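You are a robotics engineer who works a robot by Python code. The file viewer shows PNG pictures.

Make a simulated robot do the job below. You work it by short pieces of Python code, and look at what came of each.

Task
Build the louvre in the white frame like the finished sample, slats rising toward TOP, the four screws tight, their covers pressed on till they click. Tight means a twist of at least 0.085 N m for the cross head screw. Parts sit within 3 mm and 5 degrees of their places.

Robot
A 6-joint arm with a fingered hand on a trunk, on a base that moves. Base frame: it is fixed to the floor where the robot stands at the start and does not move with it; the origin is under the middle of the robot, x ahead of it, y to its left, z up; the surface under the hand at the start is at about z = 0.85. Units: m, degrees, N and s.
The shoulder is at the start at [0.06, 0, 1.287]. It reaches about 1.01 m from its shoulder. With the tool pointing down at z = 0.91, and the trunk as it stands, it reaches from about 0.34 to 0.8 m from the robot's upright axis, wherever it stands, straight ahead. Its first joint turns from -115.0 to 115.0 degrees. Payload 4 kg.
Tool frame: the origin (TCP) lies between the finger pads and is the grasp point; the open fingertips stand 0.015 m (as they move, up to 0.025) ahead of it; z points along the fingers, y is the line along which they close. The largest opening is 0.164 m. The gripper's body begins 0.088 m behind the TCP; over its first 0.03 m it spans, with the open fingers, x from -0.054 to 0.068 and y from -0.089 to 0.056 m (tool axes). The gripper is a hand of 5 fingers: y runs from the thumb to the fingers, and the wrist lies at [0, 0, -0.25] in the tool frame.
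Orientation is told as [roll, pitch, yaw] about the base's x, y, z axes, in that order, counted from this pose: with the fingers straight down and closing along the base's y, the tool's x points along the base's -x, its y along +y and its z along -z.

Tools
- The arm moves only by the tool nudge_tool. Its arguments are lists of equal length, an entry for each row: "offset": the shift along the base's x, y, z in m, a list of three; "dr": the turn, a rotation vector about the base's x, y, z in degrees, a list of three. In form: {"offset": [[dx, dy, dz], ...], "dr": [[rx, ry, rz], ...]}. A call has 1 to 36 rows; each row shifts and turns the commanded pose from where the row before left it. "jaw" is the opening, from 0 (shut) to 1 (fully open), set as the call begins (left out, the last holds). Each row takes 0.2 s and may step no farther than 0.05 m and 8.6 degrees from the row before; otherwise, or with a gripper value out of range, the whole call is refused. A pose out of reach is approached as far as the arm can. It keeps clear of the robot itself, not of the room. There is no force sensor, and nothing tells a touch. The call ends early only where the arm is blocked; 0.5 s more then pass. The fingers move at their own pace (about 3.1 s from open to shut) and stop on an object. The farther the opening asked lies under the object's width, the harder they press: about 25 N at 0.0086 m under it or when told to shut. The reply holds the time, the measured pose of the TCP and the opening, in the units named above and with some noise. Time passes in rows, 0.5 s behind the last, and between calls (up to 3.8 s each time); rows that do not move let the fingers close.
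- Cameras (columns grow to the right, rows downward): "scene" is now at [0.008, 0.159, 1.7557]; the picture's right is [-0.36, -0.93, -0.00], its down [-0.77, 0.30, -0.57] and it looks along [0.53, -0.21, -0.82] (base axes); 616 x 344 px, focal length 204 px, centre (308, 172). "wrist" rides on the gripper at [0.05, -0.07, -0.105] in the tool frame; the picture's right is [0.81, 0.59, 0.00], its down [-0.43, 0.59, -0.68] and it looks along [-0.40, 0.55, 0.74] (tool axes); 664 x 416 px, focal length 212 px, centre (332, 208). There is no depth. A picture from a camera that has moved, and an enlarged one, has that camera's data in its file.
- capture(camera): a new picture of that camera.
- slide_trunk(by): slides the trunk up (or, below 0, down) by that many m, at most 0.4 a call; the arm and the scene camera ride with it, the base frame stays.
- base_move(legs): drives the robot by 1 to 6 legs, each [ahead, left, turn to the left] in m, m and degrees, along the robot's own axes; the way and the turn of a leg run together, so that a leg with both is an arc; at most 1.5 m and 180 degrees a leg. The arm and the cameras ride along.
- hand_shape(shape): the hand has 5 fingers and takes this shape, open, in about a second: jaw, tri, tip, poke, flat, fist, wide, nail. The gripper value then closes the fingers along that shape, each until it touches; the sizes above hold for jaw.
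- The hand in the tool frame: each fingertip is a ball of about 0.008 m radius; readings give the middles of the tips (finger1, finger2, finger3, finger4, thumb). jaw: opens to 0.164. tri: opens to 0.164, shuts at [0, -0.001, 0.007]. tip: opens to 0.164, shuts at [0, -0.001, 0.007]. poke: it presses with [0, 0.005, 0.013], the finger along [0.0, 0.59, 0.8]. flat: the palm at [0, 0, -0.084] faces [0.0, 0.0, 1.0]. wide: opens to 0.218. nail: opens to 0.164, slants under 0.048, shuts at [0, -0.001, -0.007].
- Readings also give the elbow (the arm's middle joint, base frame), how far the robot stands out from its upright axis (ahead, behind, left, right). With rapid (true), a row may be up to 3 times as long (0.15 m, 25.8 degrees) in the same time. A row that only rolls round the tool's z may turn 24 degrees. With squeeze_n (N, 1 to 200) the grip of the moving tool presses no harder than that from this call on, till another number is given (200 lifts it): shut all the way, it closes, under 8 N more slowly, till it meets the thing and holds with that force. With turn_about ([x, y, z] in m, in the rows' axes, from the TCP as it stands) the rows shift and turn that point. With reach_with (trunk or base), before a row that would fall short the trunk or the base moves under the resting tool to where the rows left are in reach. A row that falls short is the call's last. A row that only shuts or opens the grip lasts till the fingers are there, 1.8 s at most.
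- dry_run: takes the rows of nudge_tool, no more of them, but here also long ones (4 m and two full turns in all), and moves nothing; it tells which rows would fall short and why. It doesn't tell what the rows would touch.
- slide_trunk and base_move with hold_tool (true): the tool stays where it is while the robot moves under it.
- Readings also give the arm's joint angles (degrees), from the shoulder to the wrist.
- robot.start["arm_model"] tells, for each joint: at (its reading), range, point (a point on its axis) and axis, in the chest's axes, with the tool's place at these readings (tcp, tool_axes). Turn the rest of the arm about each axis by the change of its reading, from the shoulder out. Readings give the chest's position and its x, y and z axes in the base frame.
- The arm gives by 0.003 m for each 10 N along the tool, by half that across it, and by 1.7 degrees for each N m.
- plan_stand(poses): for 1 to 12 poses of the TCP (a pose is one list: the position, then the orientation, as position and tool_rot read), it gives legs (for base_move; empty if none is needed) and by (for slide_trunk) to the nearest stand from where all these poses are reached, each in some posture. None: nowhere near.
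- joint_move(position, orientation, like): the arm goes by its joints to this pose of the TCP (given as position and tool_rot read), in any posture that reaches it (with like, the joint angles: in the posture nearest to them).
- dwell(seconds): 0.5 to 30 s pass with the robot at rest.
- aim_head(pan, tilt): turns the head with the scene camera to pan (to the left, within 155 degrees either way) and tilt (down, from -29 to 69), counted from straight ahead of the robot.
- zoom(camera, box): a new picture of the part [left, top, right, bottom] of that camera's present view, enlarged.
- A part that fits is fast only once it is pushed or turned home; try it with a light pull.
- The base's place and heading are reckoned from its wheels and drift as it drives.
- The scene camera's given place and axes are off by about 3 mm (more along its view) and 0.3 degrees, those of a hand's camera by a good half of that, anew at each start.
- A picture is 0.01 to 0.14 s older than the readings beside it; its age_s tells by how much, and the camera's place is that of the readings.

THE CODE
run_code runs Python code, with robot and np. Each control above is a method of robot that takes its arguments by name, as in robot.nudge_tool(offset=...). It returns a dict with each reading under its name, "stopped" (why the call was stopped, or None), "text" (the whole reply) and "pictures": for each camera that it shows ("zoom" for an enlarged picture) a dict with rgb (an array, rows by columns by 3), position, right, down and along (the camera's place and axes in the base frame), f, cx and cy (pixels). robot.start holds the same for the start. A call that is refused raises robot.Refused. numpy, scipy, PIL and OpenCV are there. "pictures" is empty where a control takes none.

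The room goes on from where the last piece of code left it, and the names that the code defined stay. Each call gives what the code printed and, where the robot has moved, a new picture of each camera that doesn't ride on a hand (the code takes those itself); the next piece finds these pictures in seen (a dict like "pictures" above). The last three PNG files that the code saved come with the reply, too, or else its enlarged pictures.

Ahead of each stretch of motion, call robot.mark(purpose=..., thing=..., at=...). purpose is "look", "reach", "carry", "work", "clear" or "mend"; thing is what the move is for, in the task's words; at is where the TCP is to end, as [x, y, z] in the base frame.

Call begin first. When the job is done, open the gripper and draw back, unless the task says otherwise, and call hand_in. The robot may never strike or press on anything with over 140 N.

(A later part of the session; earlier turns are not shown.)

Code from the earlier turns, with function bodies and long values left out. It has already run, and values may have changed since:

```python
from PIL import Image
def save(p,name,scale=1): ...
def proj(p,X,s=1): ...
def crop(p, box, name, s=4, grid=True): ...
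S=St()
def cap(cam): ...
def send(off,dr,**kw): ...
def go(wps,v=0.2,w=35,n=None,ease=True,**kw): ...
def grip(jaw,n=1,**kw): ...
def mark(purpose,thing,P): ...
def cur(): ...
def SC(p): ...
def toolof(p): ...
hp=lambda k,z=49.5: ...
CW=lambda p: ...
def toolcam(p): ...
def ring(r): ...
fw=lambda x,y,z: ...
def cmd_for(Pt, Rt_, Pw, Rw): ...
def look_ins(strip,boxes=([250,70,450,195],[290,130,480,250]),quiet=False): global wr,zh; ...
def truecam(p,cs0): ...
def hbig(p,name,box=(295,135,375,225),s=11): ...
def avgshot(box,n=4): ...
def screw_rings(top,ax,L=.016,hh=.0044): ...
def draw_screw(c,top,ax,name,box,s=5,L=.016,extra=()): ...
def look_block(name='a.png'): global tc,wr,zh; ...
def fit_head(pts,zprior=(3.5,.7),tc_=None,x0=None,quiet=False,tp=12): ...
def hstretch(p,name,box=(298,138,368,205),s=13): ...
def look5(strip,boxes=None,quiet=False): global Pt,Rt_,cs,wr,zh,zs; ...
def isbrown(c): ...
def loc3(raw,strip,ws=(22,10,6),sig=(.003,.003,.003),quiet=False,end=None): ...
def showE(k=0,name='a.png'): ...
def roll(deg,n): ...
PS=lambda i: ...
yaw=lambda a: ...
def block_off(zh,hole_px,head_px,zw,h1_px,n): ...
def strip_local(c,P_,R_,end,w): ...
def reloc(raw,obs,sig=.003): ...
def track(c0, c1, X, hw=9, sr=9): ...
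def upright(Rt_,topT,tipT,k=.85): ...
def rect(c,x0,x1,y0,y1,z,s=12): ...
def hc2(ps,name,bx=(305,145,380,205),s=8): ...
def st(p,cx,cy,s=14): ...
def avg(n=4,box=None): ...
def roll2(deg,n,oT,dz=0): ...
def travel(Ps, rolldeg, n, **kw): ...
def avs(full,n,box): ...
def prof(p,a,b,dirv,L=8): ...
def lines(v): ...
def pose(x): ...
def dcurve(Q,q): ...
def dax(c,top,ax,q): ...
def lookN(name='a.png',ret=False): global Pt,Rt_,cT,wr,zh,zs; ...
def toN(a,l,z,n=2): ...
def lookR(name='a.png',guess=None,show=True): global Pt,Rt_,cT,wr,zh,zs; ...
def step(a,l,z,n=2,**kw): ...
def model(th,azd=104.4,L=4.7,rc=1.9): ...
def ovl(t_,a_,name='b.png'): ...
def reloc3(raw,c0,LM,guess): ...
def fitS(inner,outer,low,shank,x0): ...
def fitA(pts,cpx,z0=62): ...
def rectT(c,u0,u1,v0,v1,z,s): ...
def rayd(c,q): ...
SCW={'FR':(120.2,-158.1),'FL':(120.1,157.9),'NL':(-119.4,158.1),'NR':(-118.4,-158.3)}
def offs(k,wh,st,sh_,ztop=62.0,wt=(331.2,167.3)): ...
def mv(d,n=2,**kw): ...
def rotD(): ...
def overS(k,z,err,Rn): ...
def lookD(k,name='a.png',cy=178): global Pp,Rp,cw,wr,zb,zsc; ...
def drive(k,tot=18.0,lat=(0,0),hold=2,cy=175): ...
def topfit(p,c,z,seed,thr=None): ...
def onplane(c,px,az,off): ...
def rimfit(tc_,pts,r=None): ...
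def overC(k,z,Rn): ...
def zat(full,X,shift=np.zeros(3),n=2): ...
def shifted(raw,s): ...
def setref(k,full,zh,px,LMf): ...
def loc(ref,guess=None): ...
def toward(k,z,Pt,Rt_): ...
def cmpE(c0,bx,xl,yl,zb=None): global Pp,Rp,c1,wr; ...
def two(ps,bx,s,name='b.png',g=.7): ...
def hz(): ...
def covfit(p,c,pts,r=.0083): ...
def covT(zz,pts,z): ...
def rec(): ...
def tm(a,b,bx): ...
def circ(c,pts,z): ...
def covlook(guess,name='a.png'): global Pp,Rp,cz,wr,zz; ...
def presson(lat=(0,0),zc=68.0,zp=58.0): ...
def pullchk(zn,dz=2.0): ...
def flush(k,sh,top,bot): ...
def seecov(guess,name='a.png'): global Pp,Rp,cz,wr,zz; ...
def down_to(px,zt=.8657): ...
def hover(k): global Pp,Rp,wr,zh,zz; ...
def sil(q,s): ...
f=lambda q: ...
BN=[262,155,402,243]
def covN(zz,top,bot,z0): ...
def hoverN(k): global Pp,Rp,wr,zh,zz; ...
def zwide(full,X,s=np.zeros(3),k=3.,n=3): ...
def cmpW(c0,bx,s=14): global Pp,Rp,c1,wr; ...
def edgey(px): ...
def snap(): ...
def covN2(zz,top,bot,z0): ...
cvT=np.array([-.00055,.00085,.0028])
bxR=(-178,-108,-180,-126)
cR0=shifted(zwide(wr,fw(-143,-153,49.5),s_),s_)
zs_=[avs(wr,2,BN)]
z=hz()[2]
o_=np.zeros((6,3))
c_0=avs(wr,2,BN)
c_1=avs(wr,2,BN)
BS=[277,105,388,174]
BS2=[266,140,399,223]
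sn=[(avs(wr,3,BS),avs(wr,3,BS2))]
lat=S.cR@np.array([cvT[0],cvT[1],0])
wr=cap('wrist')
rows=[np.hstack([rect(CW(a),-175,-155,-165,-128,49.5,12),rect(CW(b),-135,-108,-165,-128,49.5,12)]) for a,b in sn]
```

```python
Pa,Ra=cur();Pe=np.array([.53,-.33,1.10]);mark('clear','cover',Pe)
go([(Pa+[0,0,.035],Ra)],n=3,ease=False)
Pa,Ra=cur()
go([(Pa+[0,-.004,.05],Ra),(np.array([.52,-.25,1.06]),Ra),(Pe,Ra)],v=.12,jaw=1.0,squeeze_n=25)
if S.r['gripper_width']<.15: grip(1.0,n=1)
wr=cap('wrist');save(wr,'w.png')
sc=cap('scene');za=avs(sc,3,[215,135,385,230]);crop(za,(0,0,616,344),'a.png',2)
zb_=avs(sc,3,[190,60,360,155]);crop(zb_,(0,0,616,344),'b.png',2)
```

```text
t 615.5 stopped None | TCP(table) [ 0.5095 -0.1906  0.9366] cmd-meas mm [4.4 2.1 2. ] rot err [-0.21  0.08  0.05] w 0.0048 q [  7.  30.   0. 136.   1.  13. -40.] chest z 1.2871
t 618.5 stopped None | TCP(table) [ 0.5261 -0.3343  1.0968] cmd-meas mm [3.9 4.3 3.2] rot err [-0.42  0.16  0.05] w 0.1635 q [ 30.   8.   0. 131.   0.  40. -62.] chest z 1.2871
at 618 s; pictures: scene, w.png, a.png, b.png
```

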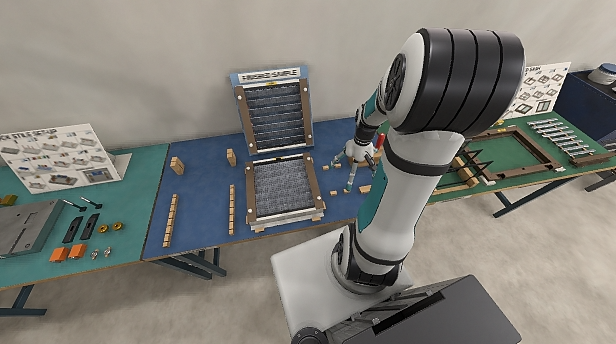

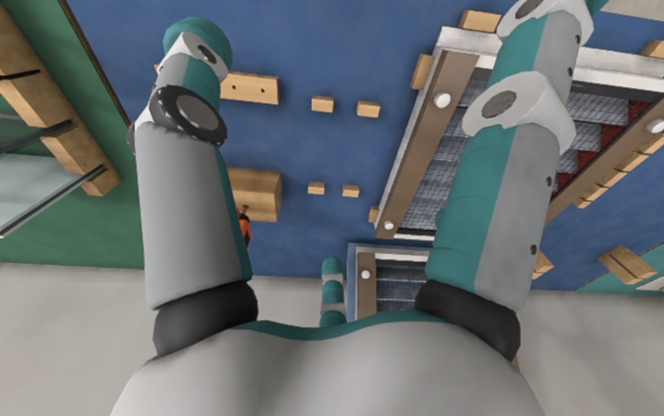

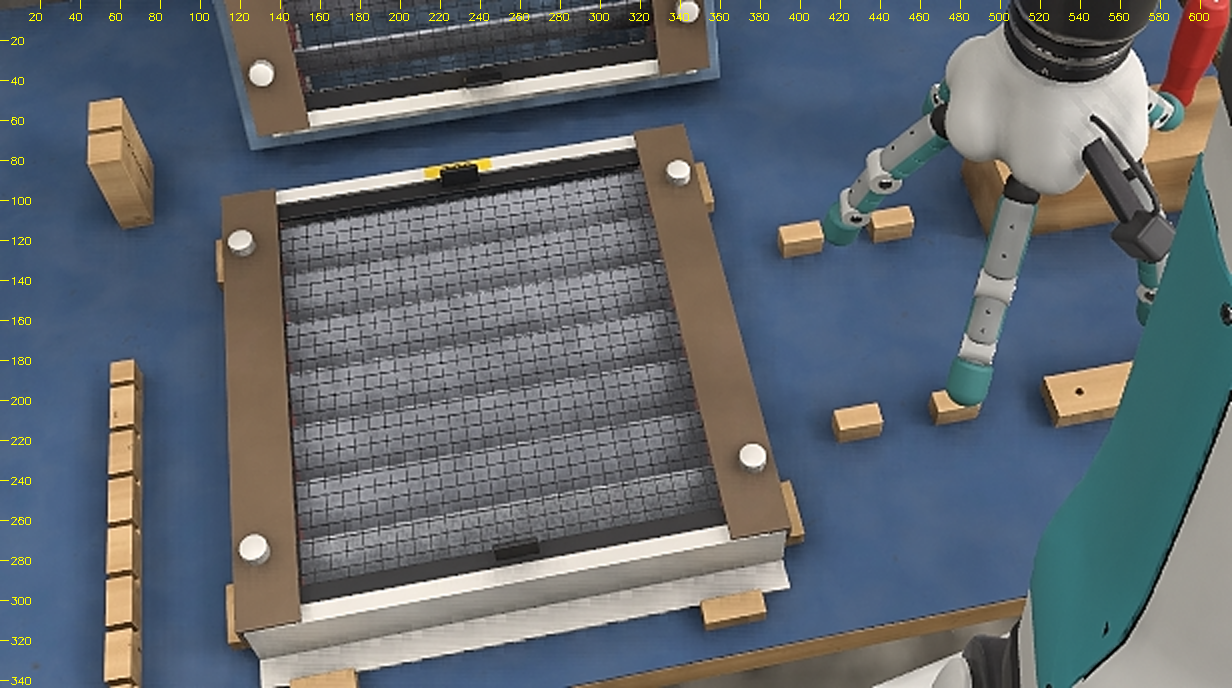

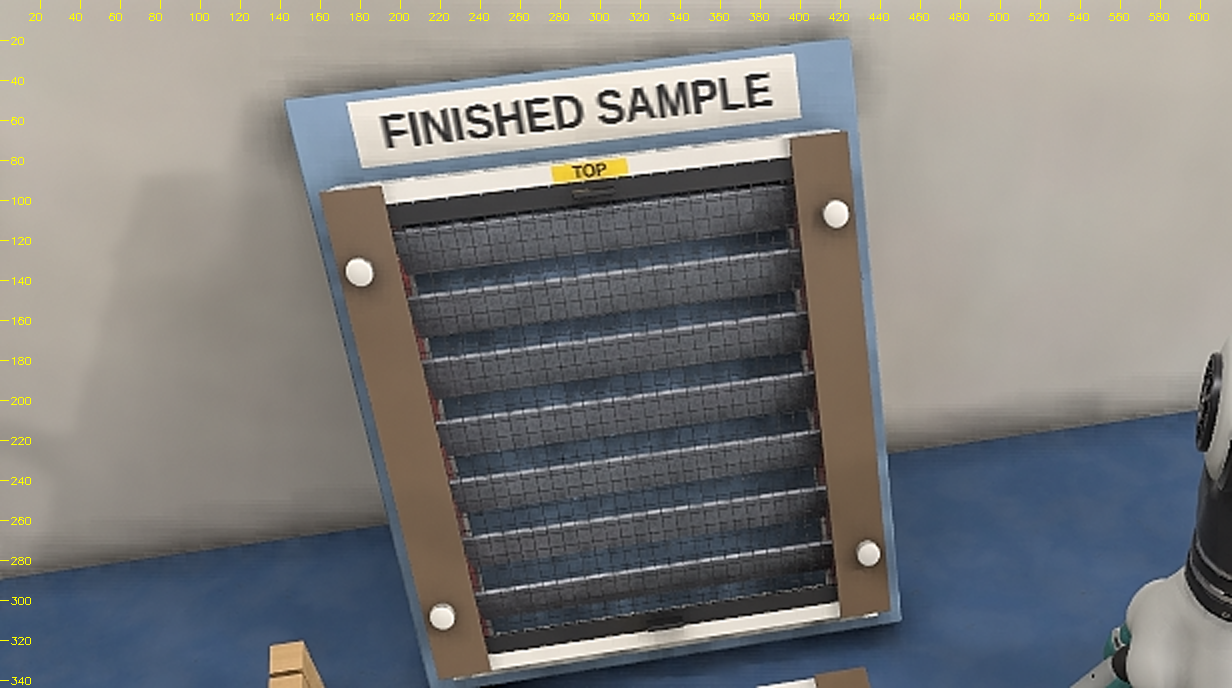

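```python
ims=[]
for k in ('FL','FR','NL','NR'):
    q=proj(sc,fw(*SCW[k],55));z_=avs(sc,4,list(np.r_[q-[51.5,29],q+[51.5,29]]));p=proj(SC(z_),fw(*SCW[k],55)).astype(int)
    crop(z_,(p[0]-25,p[1]-25,p[0]+25,p[1]+25),'t.png',8);ims.append(np.array(Image.open('t.png')))
Image.fromarray(np.hstack(ims)).save('t.png')
zd=avs(wr,2,[190,150,330,270]);crop(zd,(0,0,zd['rgb'].shape[1],zd['rgb'].shape[0]),'a.png',2)
zn=zat(wr,fw(*SCW['NR'],55),n=3);crop(zn,(232,108,432,308),'b.png',4)
print(S.r['text'])
```

```text
clock: 618.5
position: [0.4641, -0.4161, 1.0968]
tool_rot: [0.4, 0.2, -57.5]
gripper_width: 0.1635
shape: nail
fingertips: [[0.1123, -0.0361, -0.0104], [0.0525, 0.0727, 0.0068], [-0.053, 0.0731, 0.0078], [-0.1137, -0.037, -0.0106], [0.0006, -0.0904, 0.0061]]
joint angles: [29.5, 8.4, 0.0, 131.2, 0.5, 40.3, -62.0]
elbow: [0.2068, -0.2757, 1.629]
joints allow a turn about the tool's z of: [230.0, -110.0]
trunk travel left (down, up): [-0.815, 0.175]
robot x, y, heading: [0.0703, -0.2336, 0.5]
stands out: [0.494, 0.348, 0.32, 0.318]
chest position: [0.0687, -0.2324, 1.2871]
chest axes: [[1.0, 0.0056, -0.0007], [-0.0056, 1.0, -0.0002], [0.0007, 0.0002, 1.0]]
head pan, tilt: [-21.1, 55.2]
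at 618 s; pictures: t.png, a.png, b.png
```

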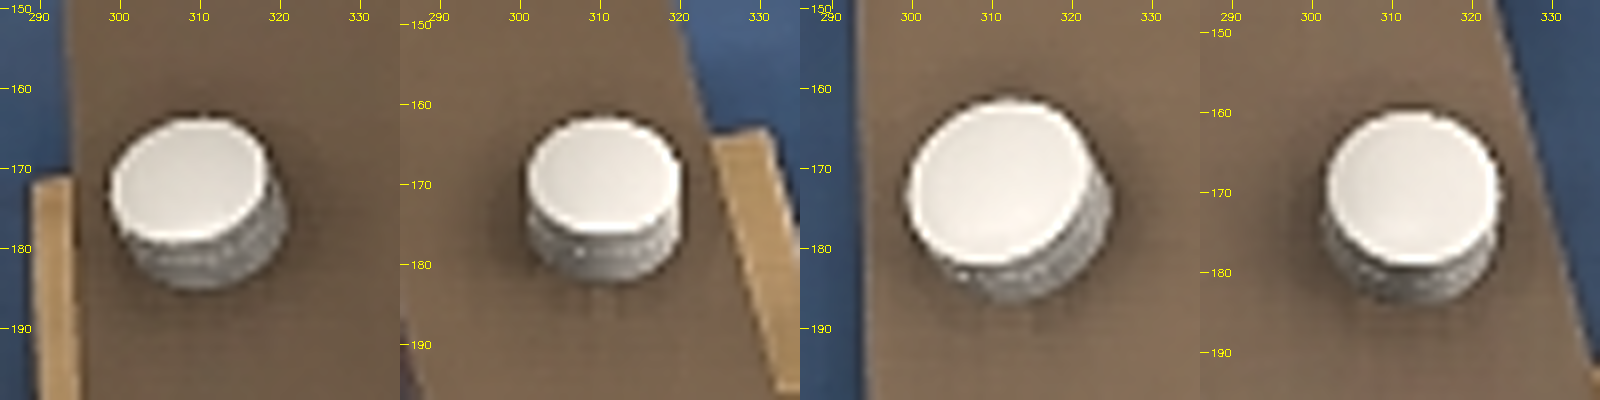

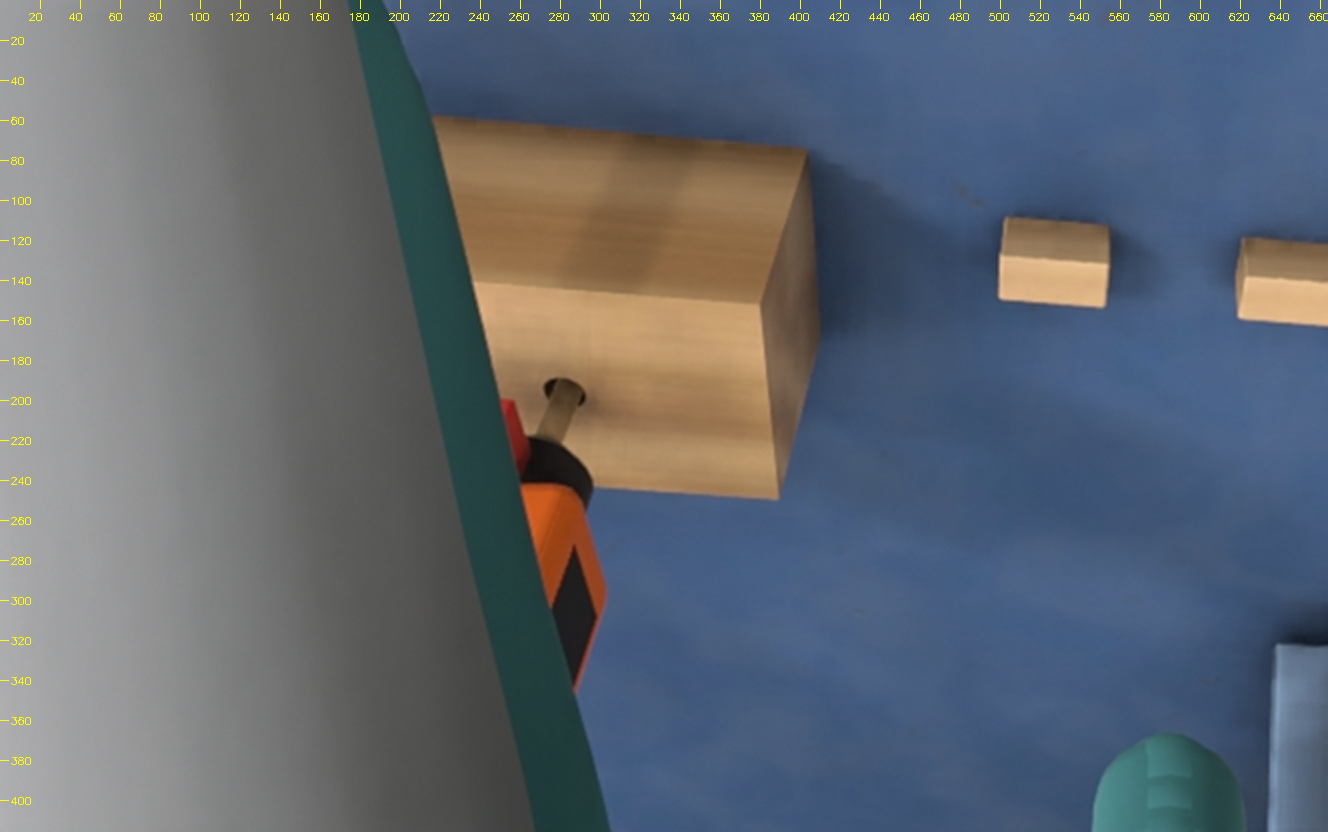

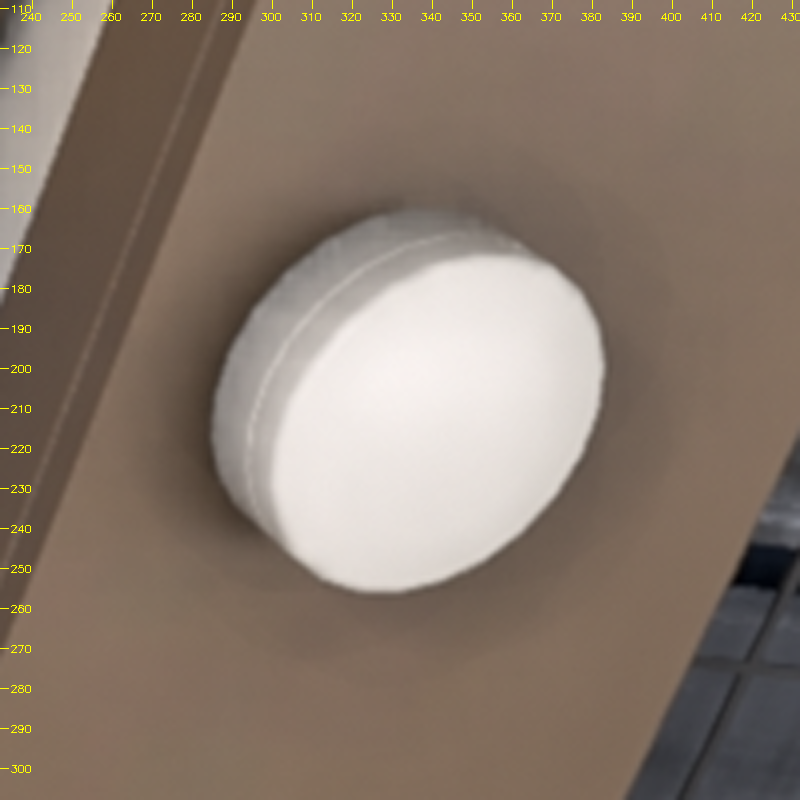

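Request:
hand_in()

```text
Handed in.
```

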